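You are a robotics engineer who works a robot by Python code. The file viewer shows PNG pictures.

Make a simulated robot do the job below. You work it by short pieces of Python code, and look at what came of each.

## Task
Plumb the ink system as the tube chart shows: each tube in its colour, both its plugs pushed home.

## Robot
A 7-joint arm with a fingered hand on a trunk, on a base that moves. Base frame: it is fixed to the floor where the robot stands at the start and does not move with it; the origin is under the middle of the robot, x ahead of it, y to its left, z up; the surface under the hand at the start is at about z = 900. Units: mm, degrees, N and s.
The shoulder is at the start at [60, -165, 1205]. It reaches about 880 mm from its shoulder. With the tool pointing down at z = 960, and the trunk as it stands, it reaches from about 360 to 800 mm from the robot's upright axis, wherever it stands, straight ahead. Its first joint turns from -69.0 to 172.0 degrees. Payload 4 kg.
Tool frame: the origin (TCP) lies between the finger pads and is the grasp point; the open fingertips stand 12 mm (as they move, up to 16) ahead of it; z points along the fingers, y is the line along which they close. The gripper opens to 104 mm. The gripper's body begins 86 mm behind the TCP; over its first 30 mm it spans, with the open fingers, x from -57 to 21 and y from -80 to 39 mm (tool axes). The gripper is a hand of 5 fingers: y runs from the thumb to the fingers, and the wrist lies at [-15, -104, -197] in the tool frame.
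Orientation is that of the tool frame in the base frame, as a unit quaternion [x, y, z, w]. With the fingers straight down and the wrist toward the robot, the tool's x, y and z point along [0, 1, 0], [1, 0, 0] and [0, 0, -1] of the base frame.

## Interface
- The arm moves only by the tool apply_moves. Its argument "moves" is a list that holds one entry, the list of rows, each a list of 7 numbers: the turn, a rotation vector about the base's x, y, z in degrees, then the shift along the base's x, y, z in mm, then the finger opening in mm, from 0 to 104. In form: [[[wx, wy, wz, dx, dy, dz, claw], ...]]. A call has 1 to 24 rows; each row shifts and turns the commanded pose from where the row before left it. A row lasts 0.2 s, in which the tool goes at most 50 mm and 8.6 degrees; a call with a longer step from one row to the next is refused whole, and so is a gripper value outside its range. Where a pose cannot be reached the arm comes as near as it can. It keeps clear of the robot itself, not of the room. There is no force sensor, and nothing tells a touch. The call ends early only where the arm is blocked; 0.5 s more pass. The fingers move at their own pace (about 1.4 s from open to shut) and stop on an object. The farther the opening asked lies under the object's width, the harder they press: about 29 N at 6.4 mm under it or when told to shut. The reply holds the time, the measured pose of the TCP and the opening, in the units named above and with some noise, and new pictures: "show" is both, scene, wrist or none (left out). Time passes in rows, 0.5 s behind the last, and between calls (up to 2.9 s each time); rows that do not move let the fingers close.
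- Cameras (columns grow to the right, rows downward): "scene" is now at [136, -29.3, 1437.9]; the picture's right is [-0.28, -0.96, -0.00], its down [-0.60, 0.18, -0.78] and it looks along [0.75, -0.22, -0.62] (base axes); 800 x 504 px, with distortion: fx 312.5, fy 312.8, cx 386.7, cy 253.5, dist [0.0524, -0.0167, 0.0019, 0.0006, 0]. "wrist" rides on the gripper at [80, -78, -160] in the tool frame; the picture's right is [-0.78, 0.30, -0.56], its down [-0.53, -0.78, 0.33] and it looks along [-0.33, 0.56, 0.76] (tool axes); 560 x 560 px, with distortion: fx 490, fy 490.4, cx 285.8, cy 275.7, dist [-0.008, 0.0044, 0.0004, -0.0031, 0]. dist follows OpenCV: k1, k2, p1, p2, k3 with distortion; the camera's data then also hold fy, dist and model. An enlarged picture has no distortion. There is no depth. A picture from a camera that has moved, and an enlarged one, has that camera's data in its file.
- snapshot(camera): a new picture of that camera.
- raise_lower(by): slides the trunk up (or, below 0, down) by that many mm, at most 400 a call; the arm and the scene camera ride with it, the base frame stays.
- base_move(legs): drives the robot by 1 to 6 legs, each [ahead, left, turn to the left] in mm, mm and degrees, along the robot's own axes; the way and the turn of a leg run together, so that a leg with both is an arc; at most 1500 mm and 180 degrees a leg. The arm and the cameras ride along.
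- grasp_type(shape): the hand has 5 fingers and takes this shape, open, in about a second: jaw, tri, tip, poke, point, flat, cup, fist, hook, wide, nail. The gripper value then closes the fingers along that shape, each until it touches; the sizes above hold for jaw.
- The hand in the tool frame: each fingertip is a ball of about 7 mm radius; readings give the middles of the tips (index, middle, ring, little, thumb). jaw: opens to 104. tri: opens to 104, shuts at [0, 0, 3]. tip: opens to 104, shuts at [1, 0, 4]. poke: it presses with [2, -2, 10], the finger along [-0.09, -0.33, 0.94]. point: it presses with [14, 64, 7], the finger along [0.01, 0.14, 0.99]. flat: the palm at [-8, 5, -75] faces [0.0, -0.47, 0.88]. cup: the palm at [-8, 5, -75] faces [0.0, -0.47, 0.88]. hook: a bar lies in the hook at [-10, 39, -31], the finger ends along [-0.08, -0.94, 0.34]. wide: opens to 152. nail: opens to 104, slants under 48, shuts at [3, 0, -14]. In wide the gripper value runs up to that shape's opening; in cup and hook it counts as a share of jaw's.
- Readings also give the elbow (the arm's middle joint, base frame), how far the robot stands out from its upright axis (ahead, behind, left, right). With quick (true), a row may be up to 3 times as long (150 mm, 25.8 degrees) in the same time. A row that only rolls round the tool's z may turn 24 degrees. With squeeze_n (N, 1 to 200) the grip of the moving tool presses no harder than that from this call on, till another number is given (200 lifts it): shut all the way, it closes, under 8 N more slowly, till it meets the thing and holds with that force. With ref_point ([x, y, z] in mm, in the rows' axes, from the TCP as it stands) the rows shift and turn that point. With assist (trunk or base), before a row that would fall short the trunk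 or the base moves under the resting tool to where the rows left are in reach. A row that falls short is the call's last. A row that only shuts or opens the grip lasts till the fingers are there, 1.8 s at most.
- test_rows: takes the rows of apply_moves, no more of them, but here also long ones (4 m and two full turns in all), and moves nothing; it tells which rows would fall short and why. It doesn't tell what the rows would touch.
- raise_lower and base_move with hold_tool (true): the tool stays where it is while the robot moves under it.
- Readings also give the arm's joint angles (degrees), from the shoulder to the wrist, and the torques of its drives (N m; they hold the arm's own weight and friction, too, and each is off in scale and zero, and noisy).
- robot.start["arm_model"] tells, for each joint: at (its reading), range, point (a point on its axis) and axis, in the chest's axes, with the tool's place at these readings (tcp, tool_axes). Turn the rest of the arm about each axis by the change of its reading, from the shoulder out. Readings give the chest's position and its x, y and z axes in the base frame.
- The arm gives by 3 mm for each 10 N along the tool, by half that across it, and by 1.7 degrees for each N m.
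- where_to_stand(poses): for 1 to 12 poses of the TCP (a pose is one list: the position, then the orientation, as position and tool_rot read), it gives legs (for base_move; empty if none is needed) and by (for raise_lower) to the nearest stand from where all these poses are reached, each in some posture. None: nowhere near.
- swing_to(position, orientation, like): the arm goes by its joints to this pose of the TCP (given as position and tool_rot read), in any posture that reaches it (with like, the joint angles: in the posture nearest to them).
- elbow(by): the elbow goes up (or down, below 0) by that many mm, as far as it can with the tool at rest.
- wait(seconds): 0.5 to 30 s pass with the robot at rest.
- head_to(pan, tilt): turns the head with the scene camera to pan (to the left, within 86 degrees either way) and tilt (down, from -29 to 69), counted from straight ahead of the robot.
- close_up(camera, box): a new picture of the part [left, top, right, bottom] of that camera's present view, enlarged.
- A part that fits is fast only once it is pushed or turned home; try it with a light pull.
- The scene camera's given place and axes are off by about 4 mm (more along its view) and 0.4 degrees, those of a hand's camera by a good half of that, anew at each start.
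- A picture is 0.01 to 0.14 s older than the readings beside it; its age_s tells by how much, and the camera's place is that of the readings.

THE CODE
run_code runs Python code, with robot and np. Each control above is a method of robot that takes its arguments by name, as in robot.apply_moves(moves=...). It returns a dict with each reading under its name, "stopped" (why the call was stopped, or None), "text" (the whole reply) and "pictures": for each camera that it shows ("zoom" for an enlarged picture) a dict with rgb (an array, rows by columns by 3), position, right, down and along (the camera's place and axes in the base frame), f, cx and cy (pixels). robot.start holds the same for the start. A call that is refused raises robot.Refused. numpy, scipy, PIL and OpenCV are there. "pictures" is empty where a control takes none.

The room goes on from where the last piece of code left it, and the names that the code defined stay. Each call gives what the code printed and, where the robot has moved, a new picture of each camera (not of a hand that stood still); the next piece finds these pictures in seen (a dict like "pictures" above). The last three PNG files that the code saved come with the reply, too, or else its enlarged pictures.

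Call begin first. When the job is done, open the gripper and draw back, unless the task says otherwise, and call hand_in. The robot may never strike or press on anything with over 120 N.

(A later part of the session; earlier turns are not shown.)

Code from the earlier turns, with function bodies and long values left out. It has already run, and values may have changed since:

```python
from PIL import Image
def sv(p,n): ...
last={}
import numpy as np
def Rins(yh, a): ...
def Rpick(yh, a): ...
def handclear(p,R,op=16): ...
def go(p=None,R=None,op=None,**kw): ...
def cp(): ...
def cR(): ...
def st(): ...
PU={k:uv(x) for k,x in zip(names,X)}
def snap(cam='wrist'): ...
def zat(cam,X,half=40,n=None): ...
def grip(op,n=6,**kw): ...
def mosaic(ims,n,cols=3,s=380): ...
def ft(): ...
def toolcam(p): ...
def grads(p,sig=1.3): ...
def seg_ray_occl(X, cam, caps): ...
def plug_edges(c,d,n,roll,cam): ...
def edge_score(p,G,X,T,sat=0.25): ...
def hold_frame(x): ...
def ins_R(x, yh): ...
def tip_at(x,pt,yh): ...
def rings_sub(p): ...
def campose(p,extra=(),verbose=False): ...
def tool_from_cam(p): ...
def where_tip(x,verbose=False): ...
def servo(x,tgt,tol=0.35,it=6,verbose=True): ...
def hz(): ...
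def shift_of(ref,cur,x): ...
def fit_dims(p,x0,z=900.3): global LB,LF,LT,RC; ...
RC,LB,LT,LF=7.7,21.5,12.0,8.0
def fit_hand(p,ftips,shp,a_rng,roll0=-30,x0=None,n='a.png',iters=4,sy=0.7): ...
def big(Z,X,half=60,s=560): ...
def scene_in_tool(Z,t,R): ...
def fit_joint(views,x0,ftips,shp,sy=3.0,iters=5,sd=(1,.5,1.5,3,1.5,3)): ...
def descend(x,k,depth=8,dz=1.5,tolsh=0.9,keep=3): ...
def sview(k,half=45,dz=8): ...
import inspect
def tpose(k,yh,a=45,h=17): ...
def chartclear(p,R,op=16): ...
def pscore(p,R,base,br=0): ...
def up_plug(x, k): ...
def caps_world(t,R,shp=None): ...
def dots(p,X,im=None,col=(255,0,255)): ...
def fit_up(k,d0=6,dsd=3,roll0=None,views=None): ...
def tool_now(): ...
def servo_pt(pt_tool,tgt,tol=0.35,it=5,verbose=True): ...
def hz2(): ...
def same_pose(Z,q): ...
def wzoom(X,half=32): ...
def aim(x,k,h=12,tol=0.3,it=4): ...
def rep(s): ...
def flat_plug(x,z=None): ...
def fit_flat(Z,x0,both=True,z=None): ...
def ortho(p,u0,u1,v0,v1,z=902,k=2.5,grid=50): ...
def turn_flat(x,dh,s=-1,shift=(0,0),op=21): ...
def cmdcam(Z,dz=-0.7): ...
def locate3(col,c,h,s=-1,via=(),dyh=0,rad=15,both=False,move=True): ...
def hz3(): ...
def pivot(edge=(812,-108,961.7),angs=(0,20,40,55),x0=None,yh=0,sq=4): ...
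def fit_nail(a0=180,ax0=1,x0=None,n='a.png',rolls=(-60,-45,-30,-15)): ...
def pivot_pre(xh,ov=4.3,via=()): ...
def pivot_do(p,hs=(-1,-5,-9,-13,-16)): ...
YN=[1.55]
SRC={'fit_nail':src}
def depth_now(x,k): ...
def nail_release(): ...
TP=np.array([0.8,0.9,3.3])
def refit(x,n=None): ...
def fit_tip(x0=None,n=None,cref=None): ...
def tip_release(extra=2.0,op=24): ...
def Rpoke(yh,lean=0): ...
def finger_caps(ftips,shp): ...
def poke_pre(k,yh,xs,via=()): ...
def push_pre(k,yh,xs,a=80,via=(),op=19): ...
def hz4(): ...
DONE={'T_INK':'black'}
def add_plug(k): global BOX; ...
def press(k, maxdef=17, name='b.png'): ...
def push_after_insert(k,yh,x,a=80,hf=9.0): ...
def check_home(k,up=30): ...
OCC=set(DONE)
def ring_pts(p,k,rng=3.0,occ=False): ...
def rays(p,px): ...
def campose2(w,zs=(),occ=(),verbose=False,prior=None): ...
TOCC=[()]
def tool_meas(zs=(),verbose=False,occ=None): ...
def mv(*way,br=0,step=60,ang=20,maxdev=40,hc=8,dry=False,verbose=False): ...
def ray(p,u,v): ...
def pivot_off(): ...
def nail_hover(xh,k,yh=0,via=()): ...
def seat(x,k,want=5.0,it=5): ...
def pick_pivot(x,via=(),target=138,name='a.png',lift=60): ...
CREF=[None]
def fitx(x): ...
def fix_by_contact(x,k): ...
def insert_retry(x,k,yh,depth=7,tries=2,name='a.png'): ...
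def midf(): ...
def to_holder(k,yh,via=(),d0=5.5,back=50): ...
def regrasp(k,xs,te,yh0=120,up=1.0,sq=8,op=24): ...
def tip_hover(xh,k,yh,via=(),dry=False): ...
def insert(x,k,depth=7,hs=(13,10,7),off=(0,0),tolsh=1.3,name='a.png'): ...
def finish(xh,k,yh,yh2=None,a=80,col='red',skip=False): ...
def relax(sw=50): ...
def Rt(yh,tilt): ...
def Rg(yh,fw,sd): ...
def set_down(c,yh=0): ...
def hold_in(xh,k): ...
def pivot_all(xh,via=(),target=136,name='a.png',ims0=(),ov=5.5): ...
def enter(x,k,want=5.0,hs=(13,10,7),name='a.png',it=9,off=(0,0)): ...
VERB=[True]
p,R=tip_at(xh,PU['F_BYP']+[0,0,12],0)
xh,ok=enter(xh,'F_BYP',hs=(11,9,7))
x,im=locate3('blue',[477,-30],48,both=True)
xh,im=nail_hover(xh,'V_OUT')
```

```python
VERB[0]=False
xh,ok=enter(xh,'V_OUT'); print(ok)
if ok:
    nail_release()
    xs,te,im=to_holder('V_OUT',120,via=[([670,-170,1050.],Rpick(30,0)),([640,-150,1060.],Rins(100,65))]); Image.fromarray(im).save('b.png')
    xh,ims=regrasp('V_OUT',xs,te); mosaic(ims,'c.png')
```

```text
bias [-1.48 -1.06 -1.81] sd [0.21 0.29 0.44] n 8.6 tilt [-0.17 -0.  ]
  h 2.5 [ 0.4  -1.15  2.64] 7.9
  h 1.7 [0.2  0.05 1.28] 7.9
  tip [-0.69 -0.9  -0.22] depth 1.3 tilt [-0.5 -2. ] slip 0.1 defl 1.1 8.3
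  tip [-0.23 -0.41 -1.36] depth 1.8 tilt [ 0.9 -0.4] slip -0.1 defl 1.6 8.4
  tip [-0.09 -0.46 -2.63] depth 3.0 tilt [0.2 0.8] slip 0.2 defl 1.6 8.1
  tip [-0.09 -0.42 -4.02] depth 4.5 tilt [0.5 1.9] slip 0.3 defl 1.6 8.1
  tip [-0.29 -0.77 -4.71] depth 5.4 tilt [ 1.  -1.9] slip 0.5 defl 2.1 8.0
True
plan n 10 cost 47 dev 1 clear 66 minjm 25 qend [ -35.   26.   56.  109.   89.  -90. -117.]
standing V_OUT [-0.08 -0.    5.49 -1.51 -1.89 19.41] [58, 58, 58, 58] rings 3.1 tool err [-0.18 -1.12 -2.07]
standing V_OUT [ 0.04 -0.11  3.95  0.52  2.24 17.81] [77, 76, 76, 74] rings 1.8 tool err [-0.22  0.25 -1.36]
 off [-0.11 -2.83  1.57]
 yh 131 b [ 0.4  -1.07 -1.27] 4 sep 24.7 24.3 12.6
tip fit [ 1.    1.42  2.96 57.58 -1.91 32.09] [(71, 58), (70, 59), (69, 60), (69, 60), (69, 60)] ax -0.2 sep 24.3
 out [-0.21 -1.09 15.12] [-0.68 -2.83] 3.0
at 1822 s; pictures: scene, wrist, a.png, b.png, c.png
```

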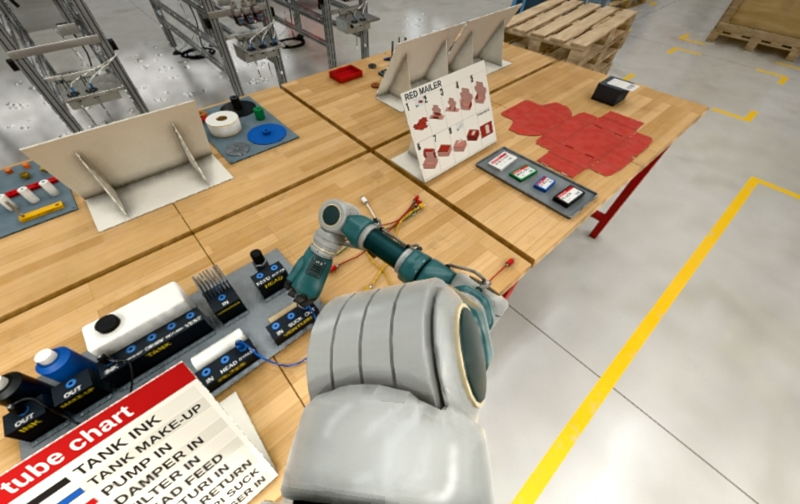

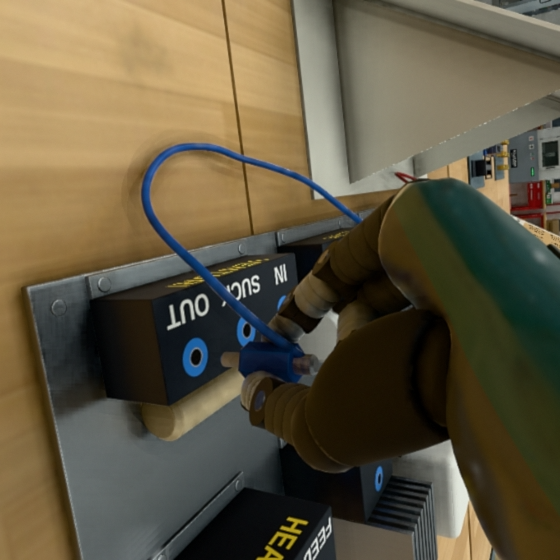

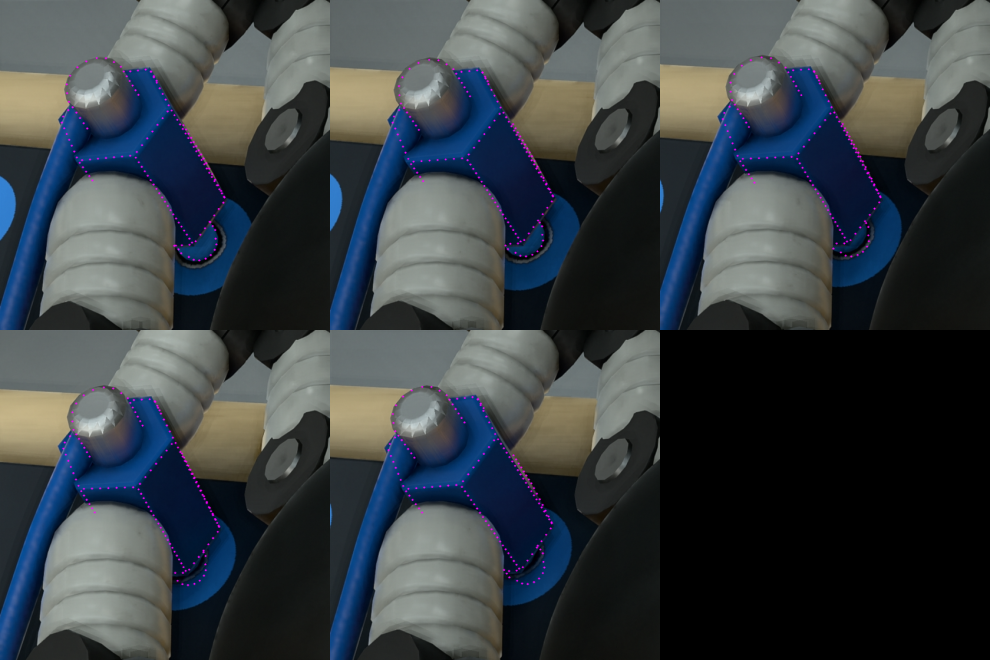

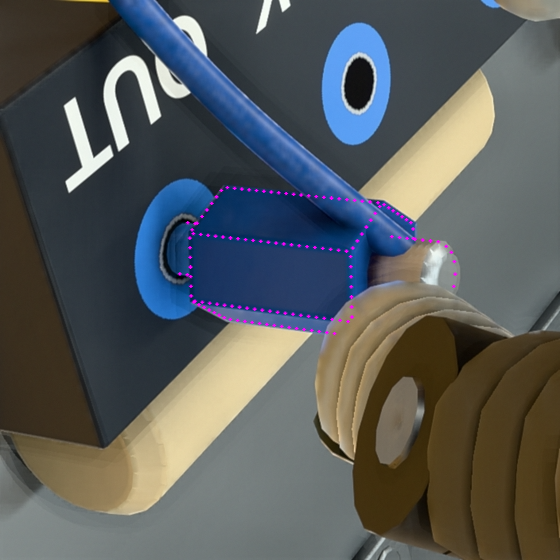

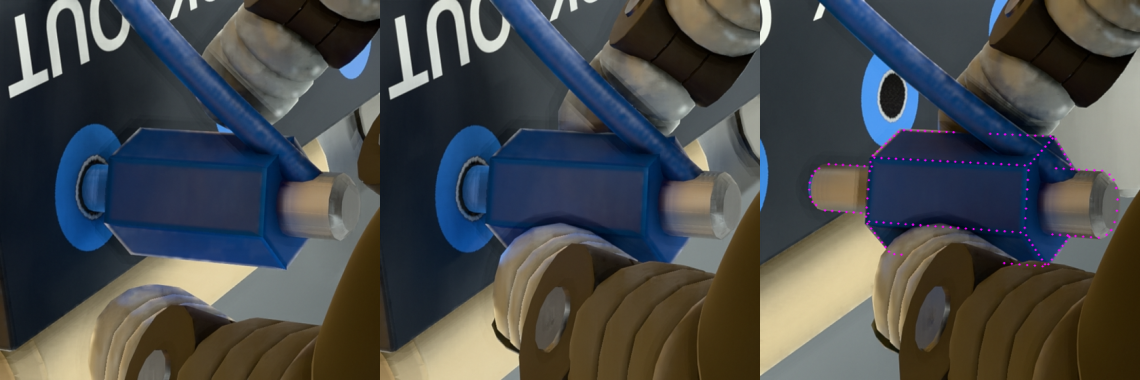

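```python
for yh in (70,80,90,100,110,120): print(yh,handclear(*tpose('T_MU',yh,60,18),13).min().round(1),handclear(*tpose('T_MU',yh,60,18),20).min().round(1),handclear(*tpose('T_MU',yh,80,27),8).min().round(1),handclear(*tpose('T_MU',yh,80,35),20).min().round(1))
xh,im=tip_hover(xh,'T_MU',105,via=[(*(cp()+[0,0,70]),125),(735,40,1110,110),(775,180,1085,105)]); Image.fromarray(im).save('a.png'); st()
```

```text
70 3.8 0.9 7.0 5.0
80 4.0 1.0 8.9 7.8
90 4.9 1.7 9.5 9.5
100 6.7 3.8 7.5 6.5
110 5.3 4.1 3.8 3.7
120 2.1 0.3 0.6 1.1
 score 30 clear 6.1
plan n 10 cost 38 dev 2 clear 32 minjm 24 qend [ 20.  33.  -4.  85.  56. -60. -75.]
tip fit [ 0.91  1.03  3.37 59.46 -1.38 24.4 ] [(73, 59), (73, 59), (68, 60)] ax 0.1 sep 23.2
t 1836.1 p [ 816.89  242.14 1001.7 ] cmd [ 816.62  240.58 1002.78] op 13.6 J [ 20.  32.  -5.  81.  56. -58. -77.] el [ 517.  -94. 1144.] base [ 158.   28.   43. 1410.]
at 1836 s; pictures: scene, wrist, a.png
```

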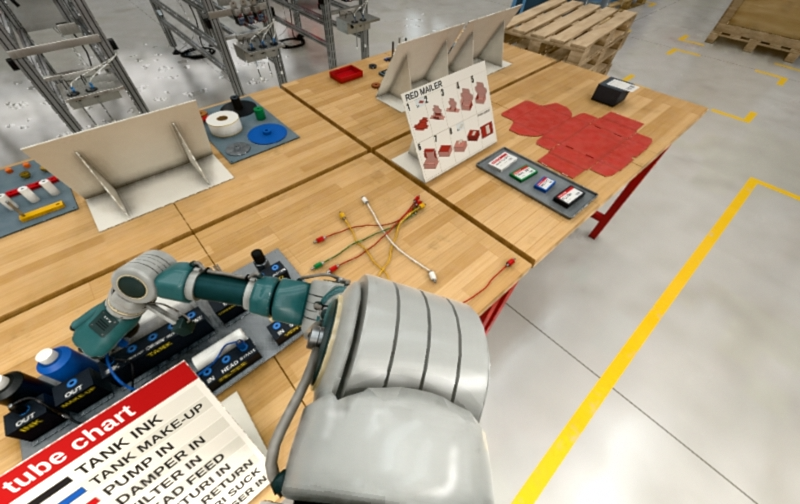

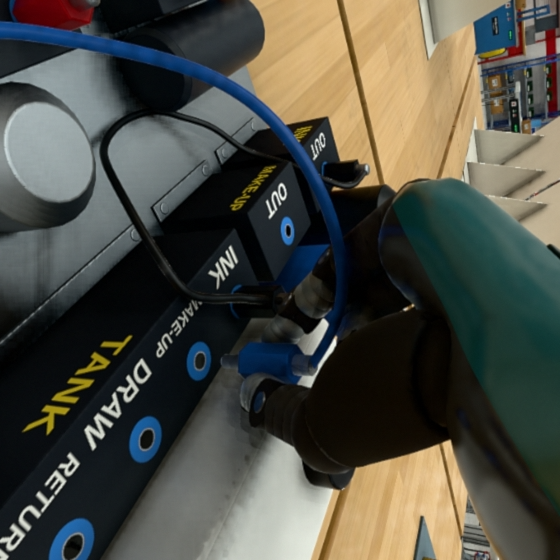

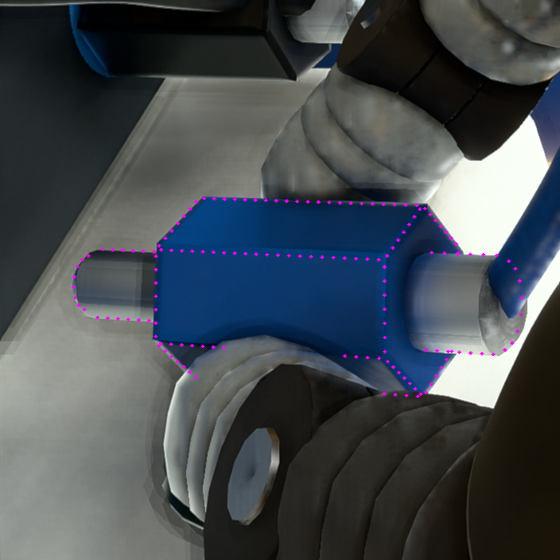

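```python
s_=inspect.getsource(fit_tip).replace("print('tip fit'","VERB[0] and print('tip fit'").replace("(x[4]/4)**2","(x[4]/7)**2").replace("np.array([.6,.4,.9,2,1.2,3])*rng.standard_normal((150,6))","np.array([.8,.6,1.2,2.5,3,3])*rng.standard_normal((350,6))"); exec(s_); SRC['fit_tip']=s_
s_=inspect.getsource(press).replace("(-3,-6,-9,-11,-13,-15,-17,-19,-21,-23)","(-3,-6,-9,-12,-14,-16,-18,-20,-22,-24,-26)").replace("maxdef=17","maxdef=19").replace("EPMAX[0]=22","EPMAX[0]=24").replace("if e[2]<10 and df>10.5: home=True; break","if e[2]<9.8 and df>10.5 and len(hist)>1 and hist[-2][0]-e[2]<1.0 and max(z for z,f in hist if f>4)-e[2]>2.3: home=True; break"); exec(s_); SRC['press']=s_
def finish(xh,k,yh2,a=80,col='red',skip=False):
    VERB[0]=False
    if not skip:
        xh,ok=enter(xh,k,want=4.5)
        if not ok: print('NOT IN'); return False
    TOCC[0]=(k,); home=push_after_insert(k,yh2,xh,a=a); print('home',home)
    xs,te,im=check_home(k); Image.fromarray(im).save('c.png')
    if home and xs[2]>9.0: DONE[k]=col; OCC.add(k); add_plug(k); print('DONE',k); return True
    return False
finish(xh,'T_MU',95,col='blue')
```

```text
bias [-1.89 -0.63 -0.85] sd [0.5  0.48 0.49] n 4.6 tilt [-0.12 -0.22]
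  h 2.5 [ 0.9  -0.82  2.88] 4.2
  h 1.7 [ 1.   -0.84  1.9 ] 4.2
  h 1.0 [ 0.94 -1.01  1.17] 4.2
  tip [ 0.76 -1.04  1.28] depth -1.2 tilt [ 0.2 -1.4] slip 0.8 defl 2.5 4.1
  tip [ 1.64 -0.2   1.13] depth -1.7 tilt [2.1 0.3] slip 0.9 defl 3.7 4.1
  tip [2.05 0.01 1.04] depth -1.8 tilt [ 2.5 -1. ] slip 1.7 defl 4.3 4.1
  tip [ 3.56  1.87 -1.22] depth 0.0 tilt [8.4 1.2] slip 3.8 defl 1.3 4.1
NOT IN
at 1843 s; pictures: scene, wrist, a.png
```

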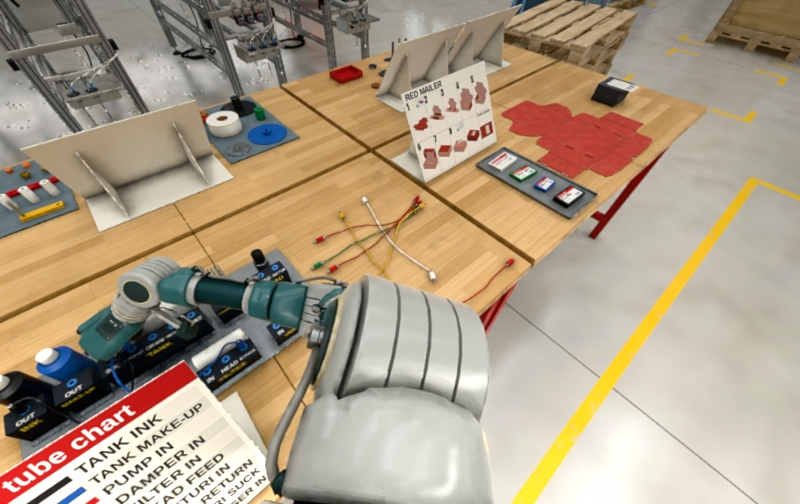

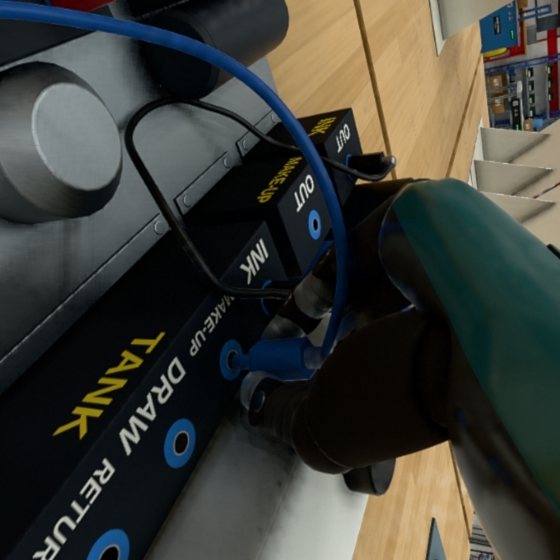

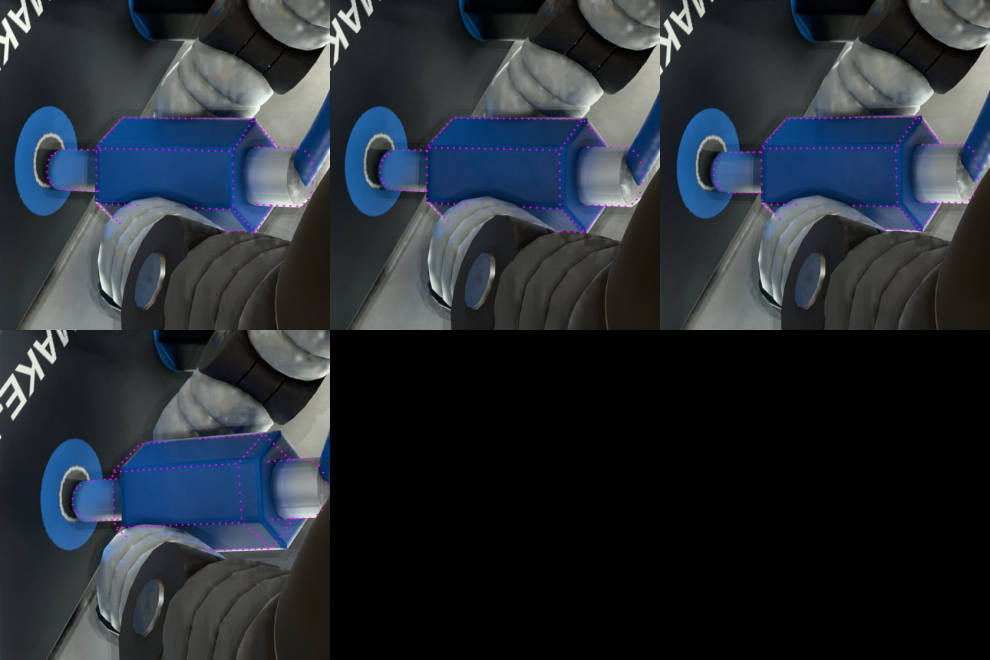

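```python
VERB[0]=True
go(cp()+[0,0,3],step=1.5); go(cp()+[0,0,7],step=3); print(ft(),last['opening'])
r_=(TP-toolcam(hz2())['position']); r_/=np.linalg.norm(r_); CREF[0]=TP+2.3*r_
xh,im=fit_tip(x0=[-3,2.5,0,60,-8,25],cref=CREF[0]); xh,im=fit_tip(x0=xh,cref=CREF[0],n='a.png'); sv(zat('scene',PU['T_MU']+[0,0,15],25),'b.png')
```

```text
[[1.3, 12.1, 2.7], [1.4, -12.1, 0.9]] 13.7
tip fit [-1.28  3.33  1.19 62.8  -5.96 27.87] [(72, 63), (72, 63), (65, 61)] ax -4.2 sep 24.2
tip fit [-1.18  3.32  1.48 63.58 -5.41 27.97] [(72, 64), (72, 63), (72, 64)] ax -3.9 sep 24.2
at 1844 s; pictures: scene, wrist, a.png, b.png
```

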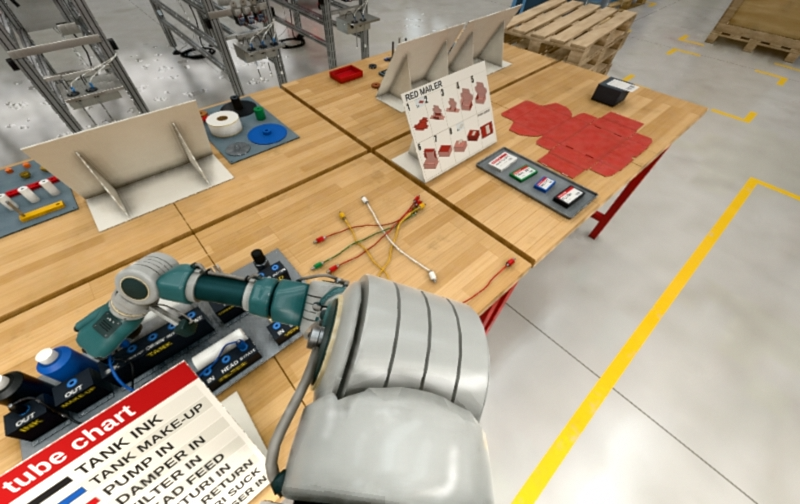

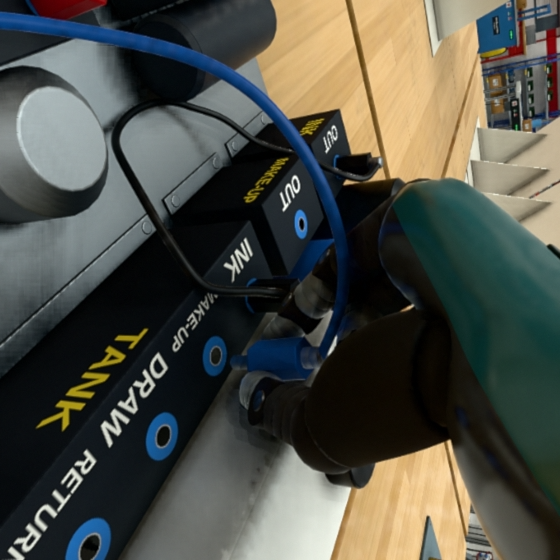

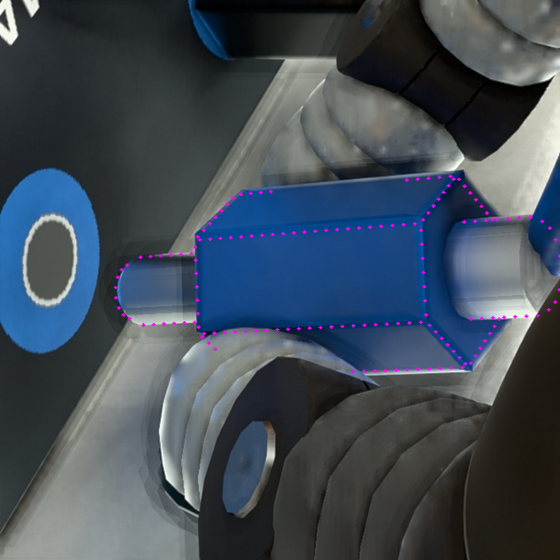

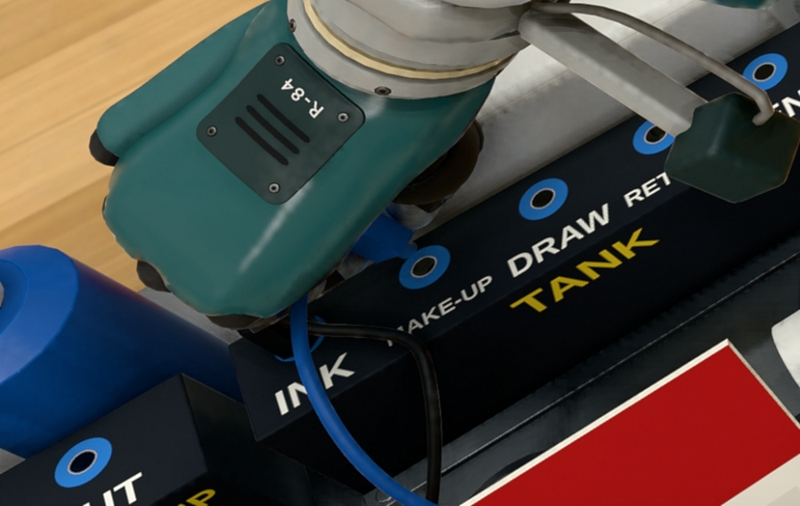

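```python
def set_depth(x,s,rt):
    x=x.copy(); x[:3]+=s*rt
    if last['shape']=='nail': YN[0]+=s*rt[1]
    else: CREF[0]=(TP if CREF[0] is None else CREF[0])+s*rt
    return x
def probe(x,k,off=(-8,0)):
    tip,d=hold_frame(x); R=cR(); B=[]; b=np.zeros(3); P_=PU[k]+[*off,0]; TOCC[0]=()
    for h in (9,7,5):
        go(P_+[0,0,h]-R@tip-b,step=4); t,Rm,n,q=tool_meas([zat('wrist',PU[k],22)]); B.append(t+Rm@tip-(cp()+R@tip)); b=np.mean(B,0)
    zs=[]
    for h in np.arange(2.5,-6,-1.0):
        go(P_+[0,0,h]-R@tip-b,step=1); x2,im=fitx(x); t,Rm,n,q=tool_meas([zat('wrist',PU[k],22)]); w_=t+Rm@hold_frame(x2)[0]; z=w_[2]-P_[2]; zs.append(z); print('  probe',h,round(z,1),n)
        if z-h>1.7: break
    r_=w_-q['position']; r_/=np.linalg.norm(r_); s=-z/r_[2]; print('  s %.1f'%s); go(cp()+[0,0,9],step=3); return set_depth(x2,s,Rm.T@r_)
VERB[0]=False
p,R=tip_at(xh,PU['T_MU']+[-8,0,10],105); go(p,R,step=4); xh=probe(xh,'T_MU'); VERB[0]=True; xh,im=fitx(xh); Image.fromarray(im).save('a.png'); print(CREF[0])
```

```text
probe 2.5 3.3 4.8
  probe 1.5 1.7 4.7
  probe 0.5 0.6 4.3
  probe -0.5 -0.3 4.2
  probe -1.5 -0.3 4.2
  probe -2.5 -0.6 4.2
  s -1.0
tip fit [-0.98  2.77 -0.22 65.51 -5.66 25.91] [(76, 66), (74, 67), (74, 67)] ax -4.7 sep 24.7
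[0.22 1.44 4.32]
at 1854 s; pictures: scene, wrist, a.png
```

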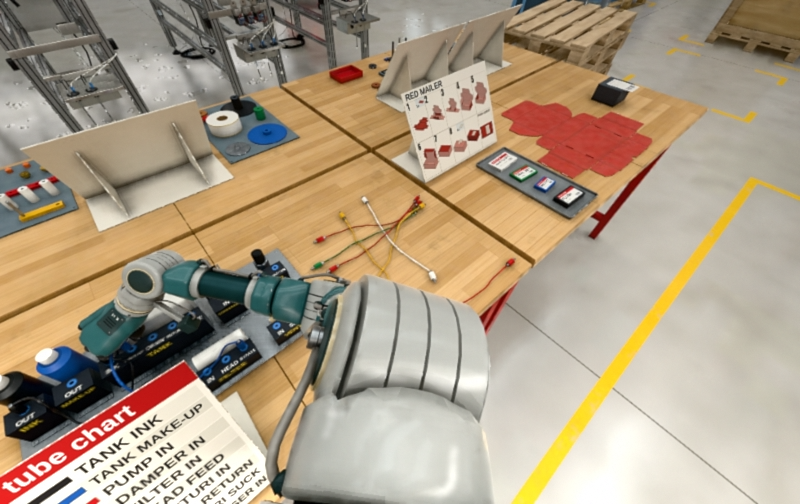

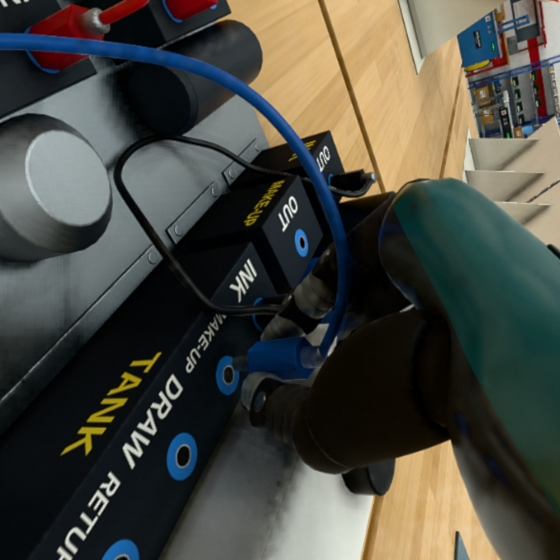

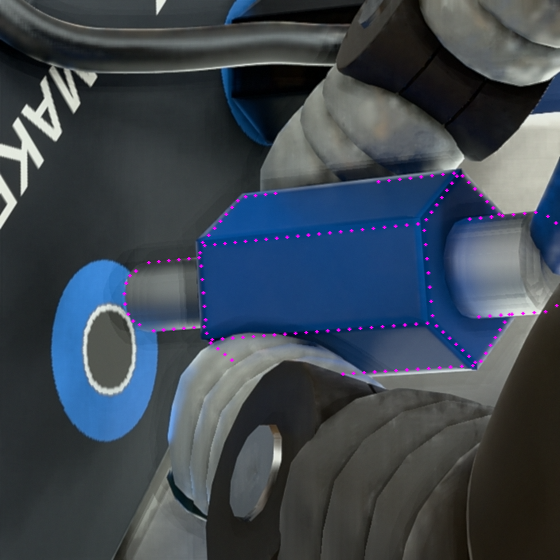

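```python
def enter(x,k,want=5.0,hs=(12,9,7),name='a.png',it=9,retry=1):
    TOCC[0]=(); tip,d=hold_frame(x); B=[]; R=cR(); b=np.zeros(3)
    def meas(): return tool_meas([zat('wrist',PU[k],22)])
    for h in hs:
        go(PU[k]+[0,0,h]-R@tip-b,step=6); t,Rm,n,q=meas()
        if n>=0.7: B.append(t+Rm@tip-(cp()+R@tip)); b=np.mean(B,0)
    assert len(B)>=2,'no rings'
    print(' bias',b,'sd',np.std(B,0),'n',n,'tilt',np.degrees((Rm@d)[:2])); TOCC[0]=(k,)
    for h in (4,3,2.2):
        go(PU[k]+[0,0,h]-R@tip-b,step=2); t,Rm,n,q=meas(); e=t+Rm@tip-PU[k]; print('  h',h,e,n)
        if n<0.5 or np.linalg.norm(e[:2])<0.7: break
        if h>2.5: b=b+0.5*np.r_[e[:2],0]
    go(PU[k]+[0,0,-1.9]-R@tip-b-0.3*np.r_[e[:2],0],step=1.5); c0=np.array(x[:3]); ims=[]; ok=False; zprev=None
    for i in range(it):
        x,im=fitx(x); ims.append(im); t,Rm,n,q=meas(); tip,d=hold_frame(x); e=t+Rm@tip-PU[k]; dw=Rm@d
        m=e[:2]-dw[:2]*(-e[2]); r_=t+Rm@tip-q['position']; r_/=np.linalg.norm(r_); s=-(m@r_[:2])/(r_[:2]@r_[:2]); dp=-(e[2]+0.7*np.clip(s,-3,3)*r_[2]); slip=(c0-x[:3])@d; df=(t+Rm@tip-cp()-R@tip-b)[2]
        print('  tip',e,'depth %.1f'%dp,'tilt',np.degrees(dw[:2]).round(1),'slip %.1f'%slip,'defl %.1f'%df,n)
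        if dp>want: ok=True; break
        if dp<0.2 and df>1.6 or (i>=2 and dp<1.5 and df+slip>3.2):
            print('  rim'); mosaic(ims[-6:],name,s=330); s=np.clip((-0.2-e[2])/r_[2],-3,3); x=set_depth(x,s,Rm.T@r_); go(cp()+[0,0,11],step=3); x,im=fitx(x)
            if not retry: return x,False
            yh=np.degrees(np.arctan2(R[1,1],R[0,1])); p,R2=tip_at(x,PU[k]+[0,0,12],yh); go(p,R2,step=4); return enter(x,k,want,hs,name,it,retry-1)
        if slip>(2.2 if dp<2 else 3.5) or df>6: ok=dp>3.6; break
        tl=np.linalg.norm(dw[:2]); go(cp()+[*(np.clip(dw[:2]*16,-1.6,1.6) if dp>0.8 else (0,0)),-0.5 if tl>0.07 else -1.4])
    mosaic(ims[-6:],name,s=330); return x,ok
s_=inspect.getsource(regrasp).replace("print(' off',e)","vw=c2-q['position']; vw/=np.linalg.norm(vw); sd_=np.cross(vw,Zv); sd_/=np.linalg.norm(sd_); e=sd_*(e@sd_); print(' off',e)").replace(">2.5: Image",">3.5: Image"); exec(s_); SRC['regrasp']=s_
p,R=tip_at(xh,PU['T_MU']+[0,0,12],103); print(handclear(p-[0,0,18],R,13).round()); go(p,R,step=4)
finish(xh,'T_MU',95,col='blue')
```

```text
[  8.  10.  20.  64.   6.   8.  22.  41.  16.  16.  25.  13.  21.  30.
  57.  63.  56.  76. 100.  82. 115.]
 bias [-0.31 -1.41 -0.95] sd [0.58 0.29 0.11] n 4.5 tilt [-0.13 -0.24]
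  h 4 [-0.79  0.55  3.25] 4.1
  h 3 [ 0.25 -0.15  3.49] 4.2
  tip [ 0.34  0.24 -1.57] depth 1.4 tilt [3.3 2.4] slip 0.1 defl 0.2 4.4
  tip [ 1.21  1.15 -1.7 ] depth 0.9 tilt [2.5 2.8] slip 0.2 defl 0.5 3.9
  tip [ 1.34  1.29 -2.24] depth 1.2 tilt [-1.2 -0.4] slip 0.7 defl 0.9 3.9
  tip [ 0.93  0.81 -2.61] depth 1.9 tilt [-1.2 -1.9] slip 0.5 defl 2.1 3.8
  tip [ 0.97  1.04 -2.83] depth 2.1 tilt [1.4 0.4] slip 1.2 defl 2.6 3.5
  tip [ 1.1   1.12 -3.64] depth 2.8 tilt [ 0.5 -0. ] slip 1.5 defl 2.8 4.1
  tip [ 1.13  1.67 -4.81] depth 3.9 tilt [0.1 2.2] slip 1.5 defl 3.0 4.0
  tip [ 1.04  1.02 -5.19] depth 4.4 tilt [-1.2 -0.4] slip 1.3 defl 4.3 4.0
  tip [ 0.57  0.35 -5.39] depth 4.9 tilt [-1.4 -2.2] slip 1.5 defl 5.3 3.9
 bias [-0.73 -1.1   0.37] 2
 press sep 7.3 2.7 [[1.8, 3.9, 2.8], [-2.3, -3.4, 1.6]]
 not on the ferrule
home False
standing T_MU [ 0.18  0.2   7.01  4.28 -0.74 41.32] [45, 42, 41, 39] rings 5.6 tool err [-0.97 -1.23  1.3 ]
at 1876 s; pictures: scene, wrist, a.png, b.png, c.png
```

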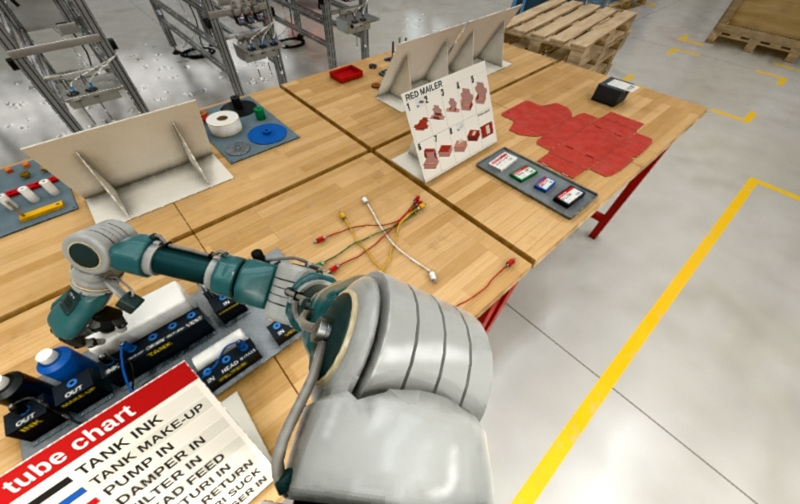

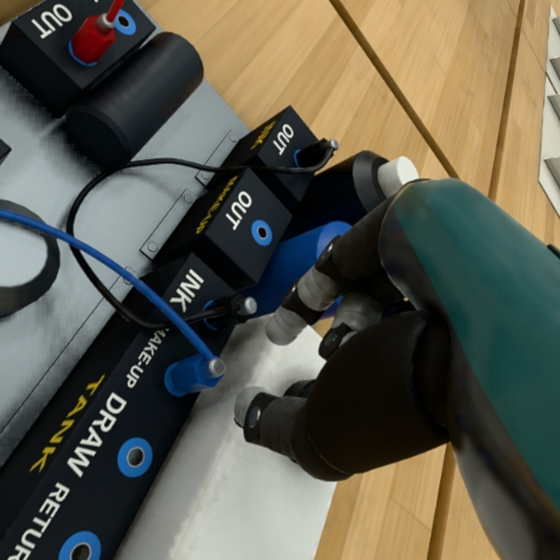

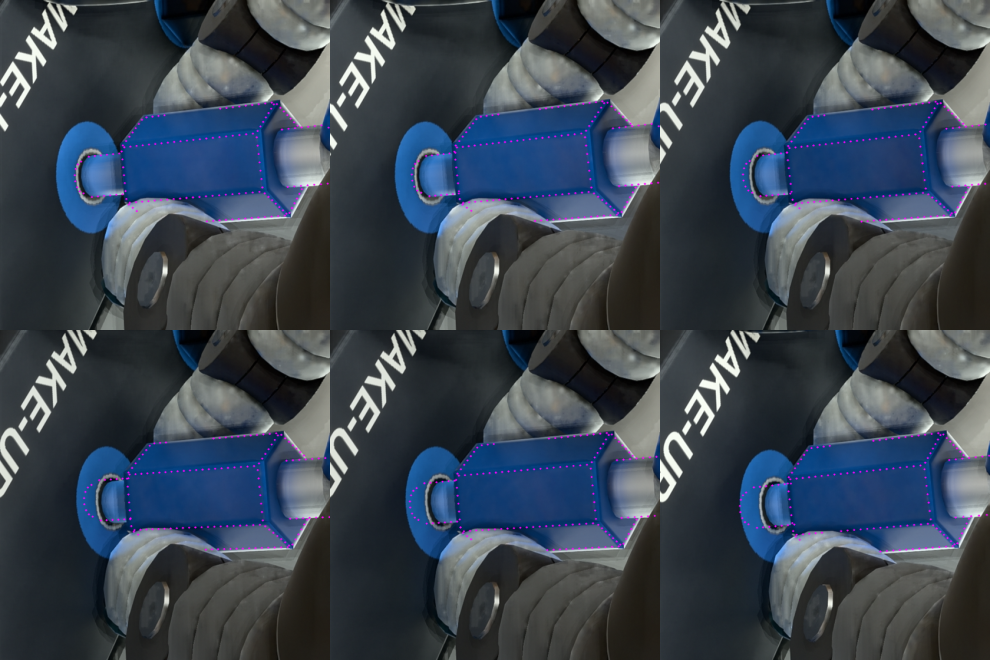

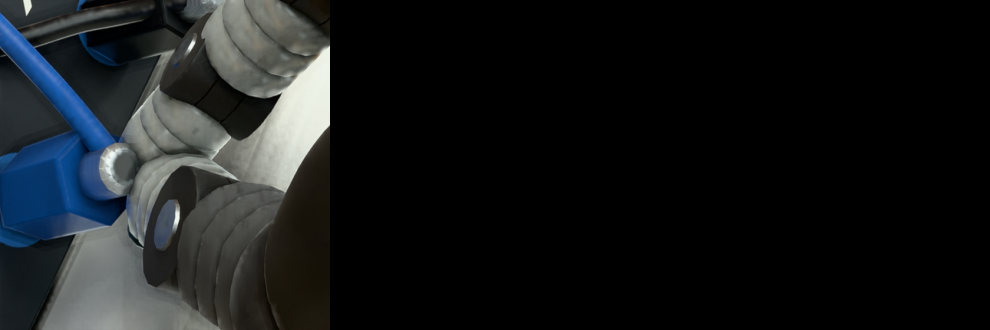

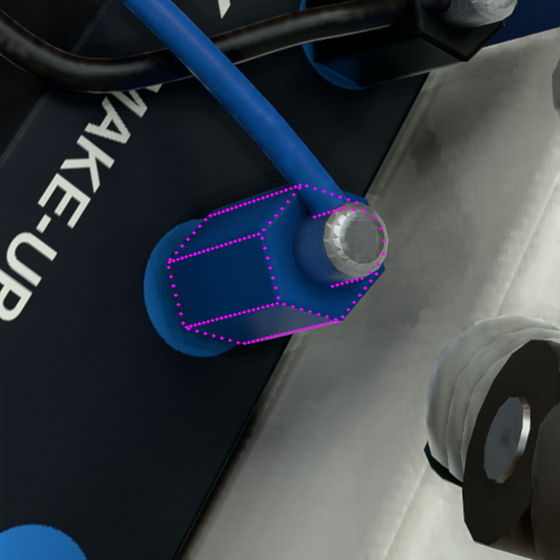

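```python
def push_fit(k,yh,xs,a=80,hf=9.0,op=20):
    R=Rins(yh,a); TOCC[0]=(k,); c,d,n_=up_plug(xs,k); f=c-d*(LB/2+hf); f[2]=min(f[2],PU[k][2]+LT-5.7+LB+hf+1); B=[]; grip(op,3)
    for h in (20,12,5):
        go(f+[0,0,h]-R@TP-(np.mean(B,0) if B else 0),R,step=7); t,Rm,n,q=tool_meas([zat('wrist',PU[k],25)])
        if n>=0.5: B.append(t+Rm@TP-(cp()+R@TP))
    b=np.mean(B,0) if B else np.array([0,0,-1.]); print(' bias',b,len(B)); go(f-R@TP-b,step=3); return press(k)
def settle(k,col,home,xs,yh,a):
    if not home and 3.5<xs[2]<9:
        home=push_fit(k,yh,xs,a); print('home',home); xs,te,im=check_home(k); Image.fromarray(im).save('c.png')
    if home and xs[2]>9.0: DONE[k]=col; OCC.add(k); add_plug(k); print('DONE',k); return True
    return False
def finish(xh,k,yh2,a=80,col='red',skip=False):
    VERB[0]=False
    if not skip:
        xh,ok=enter(xh,k,want=4.5)
        if not ok: print('NOT IN'); return False
    TOCC[0]=(k,); go(cp()+[0,0,-1.0],step=1); go(cp()+[0,0,3]); grip(17,5); grip(21,3); R=Rins(yh2,a)
    go(PU[k]+[0,0,45]-R@TP,R,step=6); xs,te,im=fit_up(k,d0=6,dsd=1.5); Image.fromarray(im).save('c.png')
    return settle(k,col,False,xs,yh2,a)
xs,te,im=fit_up('T_MU',d0=6.5,dsd=1.5)
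settle('T_MU','blue',False,xs,95,80)
```

```text
standing T_MU [ 0.21  0.04  8.67  1.99 -2.84 42.32] [43, 43, 42, 39] rings 5.5 tool err [-0.98 -1.24  1.32]
 bias [-0.61  0.07 -0.29] 3
 press sep 23.3 8.5 [[1.3, 11.2, 4.5], [-0.3, -12.1, 2.7]]
 not on the ferrule
home False
standing T_MU [ 0.32  0.1   8.84  1.4  -5.32 40.27] [42, 42, 40, 37] rings 5.5 tool err [ 0.29 -1.85  0.72]
at 1885 s; pictures: scene, wrist, b.png, c.png
```

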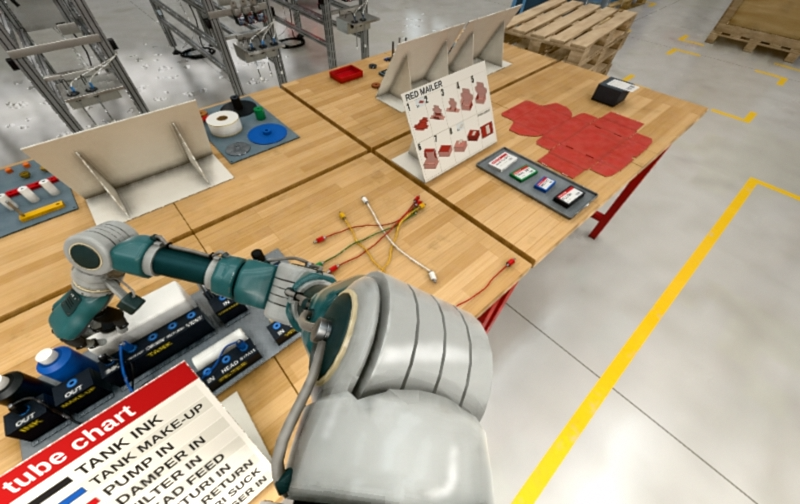

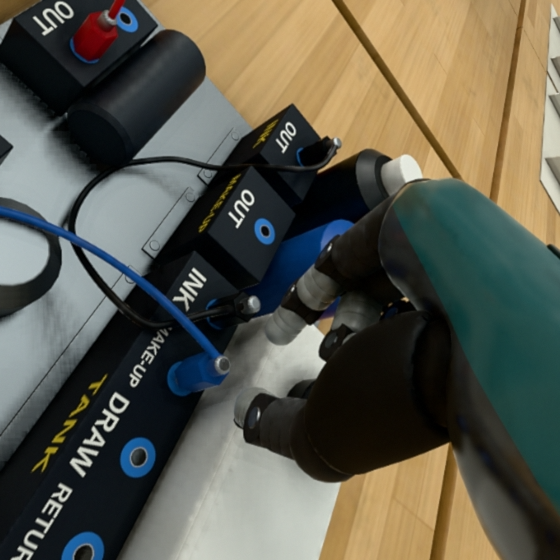

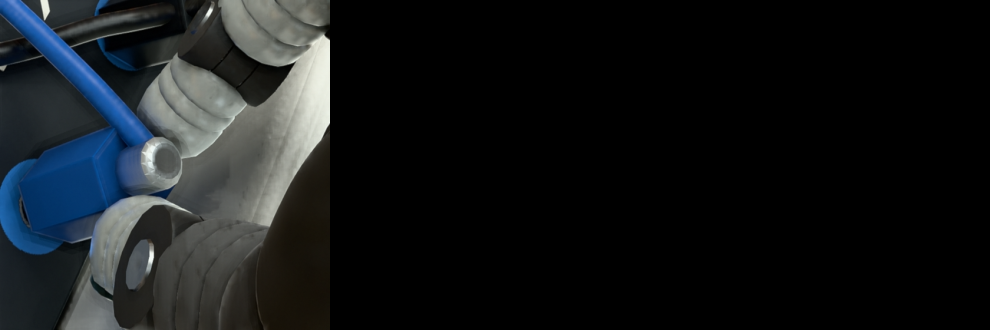

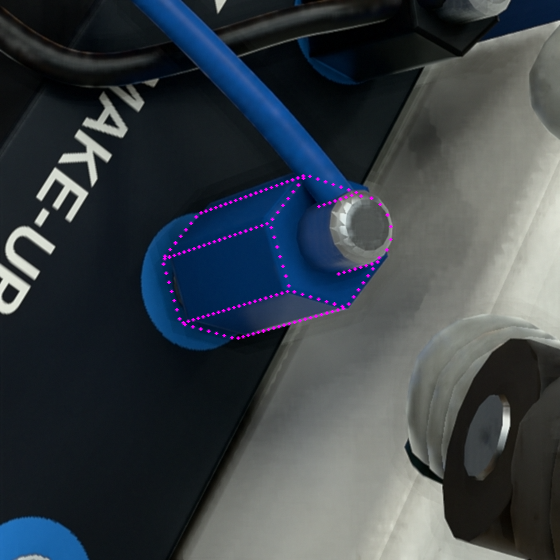

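```python
s_=SRC['fit_up'].replace("roll0=None,views=None","roll0=None,dprior=None").replace("+max(x[2]-12.5,0)**2*5","+max(x[2]-12.5,0)**2*5+(0 if dprior is None else ((x[2]-d0)/dprior)**2)"); exec(s_); SRC['fit_up']=s_
s_=SRC['press'].replace("grip(0,7,squeeze_n=5); grip(0,3,squeeze_n=8); s0=sep();","grip(0,7,squeeze_n=5)\n    if sep()>21.3: go(cp()+[0,0,2.5]); grip(0,4)\n    grip(0,3,squeeze_n=8); s0=sep();"); exec(s_); SRC['press']=s_
def settle(k,col,yh,a=80,tries=2):
    for i in range(tries):
        xs,te,im=fit_up(k,d0=5.9,dsd=0.4,dprior=0.3); Image.fromarray(im).save('c.png')
        home=push_fit(k,yh,xs,a); print('home',home); xs,te,im=check_home(k,up=22); Image.fromarray(im).save('c.png')
        if home and xs[2]>9.0: DONE[k]=col; OCC.add(k); add_plug(k); print('DONE',k); return True
        if home: return False
    return False
def finish(xh,k,yh2,a=80,col='red',skip=False):
    VERB[0]=False
    if not skip:
        xh,ok=enter(xh,k,want=4.5)
        if not ok: print('NOT IN'); return False
    TOCC[0]=(k,); go(cp()+[0,0,-1.0],step=1); go(cp()+[0,0,3]); grip(17,5); grip(21,3); R=Rins(yh2,a)
    go(PU[k]+[0,0,50]-R@TP,R,step=6); return settle(k,col,yh2,a,tries=1)
settle('T_MU','blue',95,tries=1)
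```

```text
standing T_MU [-0.25  0.1   5.97  3.83 -1.83 38.93] [47, 46, 46, 46] rings 5.5 tool err [ 0.29 -1.84  0.71]
 bias [ 0.1  -0.18  0.66] 3
 press sep 16.2 2.2 [[1.3, 7.8, 3.6], [0.2, -8.4, 2.4]]
   -3 [-3.4  1.3 15.3] 4.4 defl 4.0 F 4.3 16.5
   -6 [-2.8  1.7 14. ] 4.4 defl 5.8 F 4.2 16.5
   -9 [-1.8  1.8 13.4] 4.0 defl 8.1 F 6.7 16.5
   -12 [-1.6  1.9 12.8] 3.9 defl 10.6 F 11.6 16.9
   -14 [-1.7  1.7  8.4] 4.1 defl 8.1 F 7.5 16.9
   -16 [-1.9  1.6  8.3] 4.0 defl 10.0 F 11.3 16.9
   -18 [-2.   1.9  8.1] 3.9 defl 11.8 F 13.5 16.5
home True
standing T_MU [-0.47 -0.34 10.46  0.92 -1.88 32.58] [49, 49, 48, 47] rings 5.0 tool err [ 0.52  0.38 -0.91]
DONE T_MU
at 1901 s; pictures: scene, wrist, b.png, c.png
```

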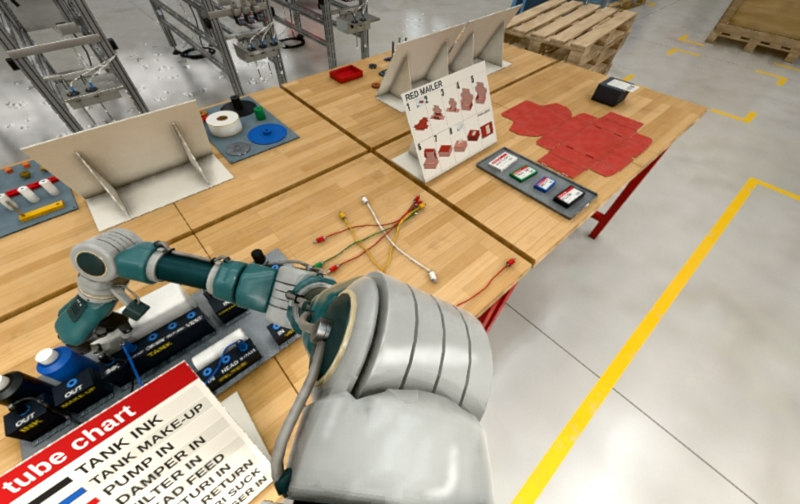

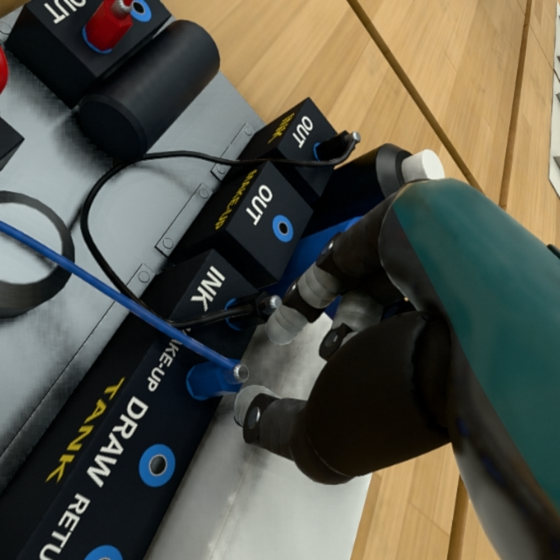

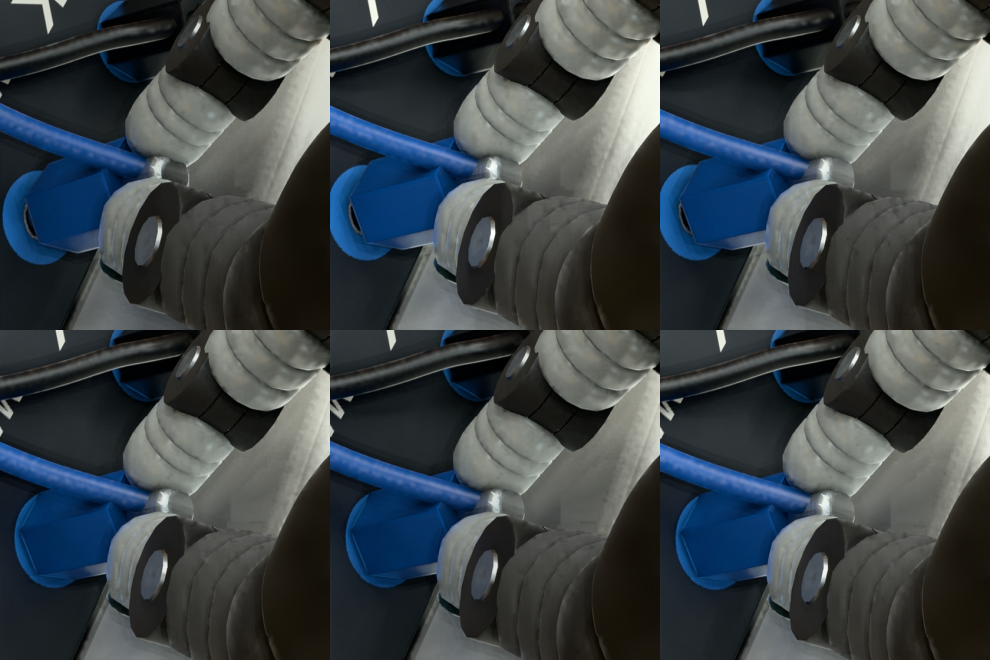

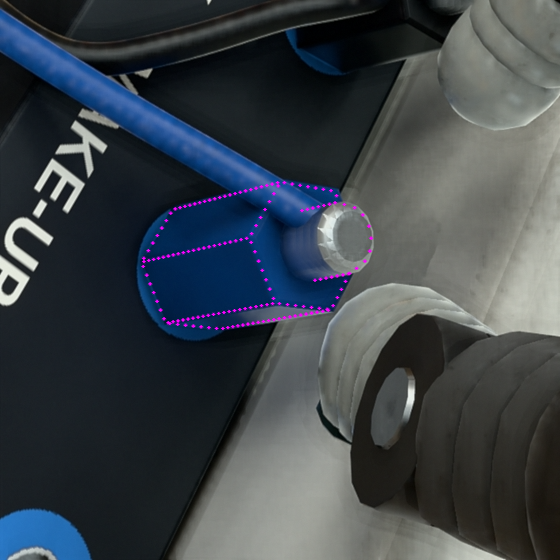

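```python
go(cp()+[-5,0,50],step=12)
xs,te,im=to_holder('F_BYP',120,via=[([750,170,1110.],Rins(110,65)),([660,40,1100.],Rins(120,60))]); Image.fromarray(im).save('a.png'); st()
```

```text
plan n 7 cost 39 dev 2 clear 52 minjm 22 qend [-26.  29.  33. 120.  75. -77. -96.]
standing F_BYP [-0.16 -0.14  5.61  0.53  0.52 23.61] [52, 50, 50, 49] rings 4.6 tool err [-1.82 -0.31 -1.6 ]
t 1913.1 p [ 650.41   50.19 1000.4 ] cmd [ 652.48   49.6  1001.26] op 32.3 J [-24.  28.  28. 115.  73. -73. -99.] el [ 354. -243. 1135.] base [ 158.   26.   43. 1410.]
at 1913 s; pictures: scene, wrist, a.png
```

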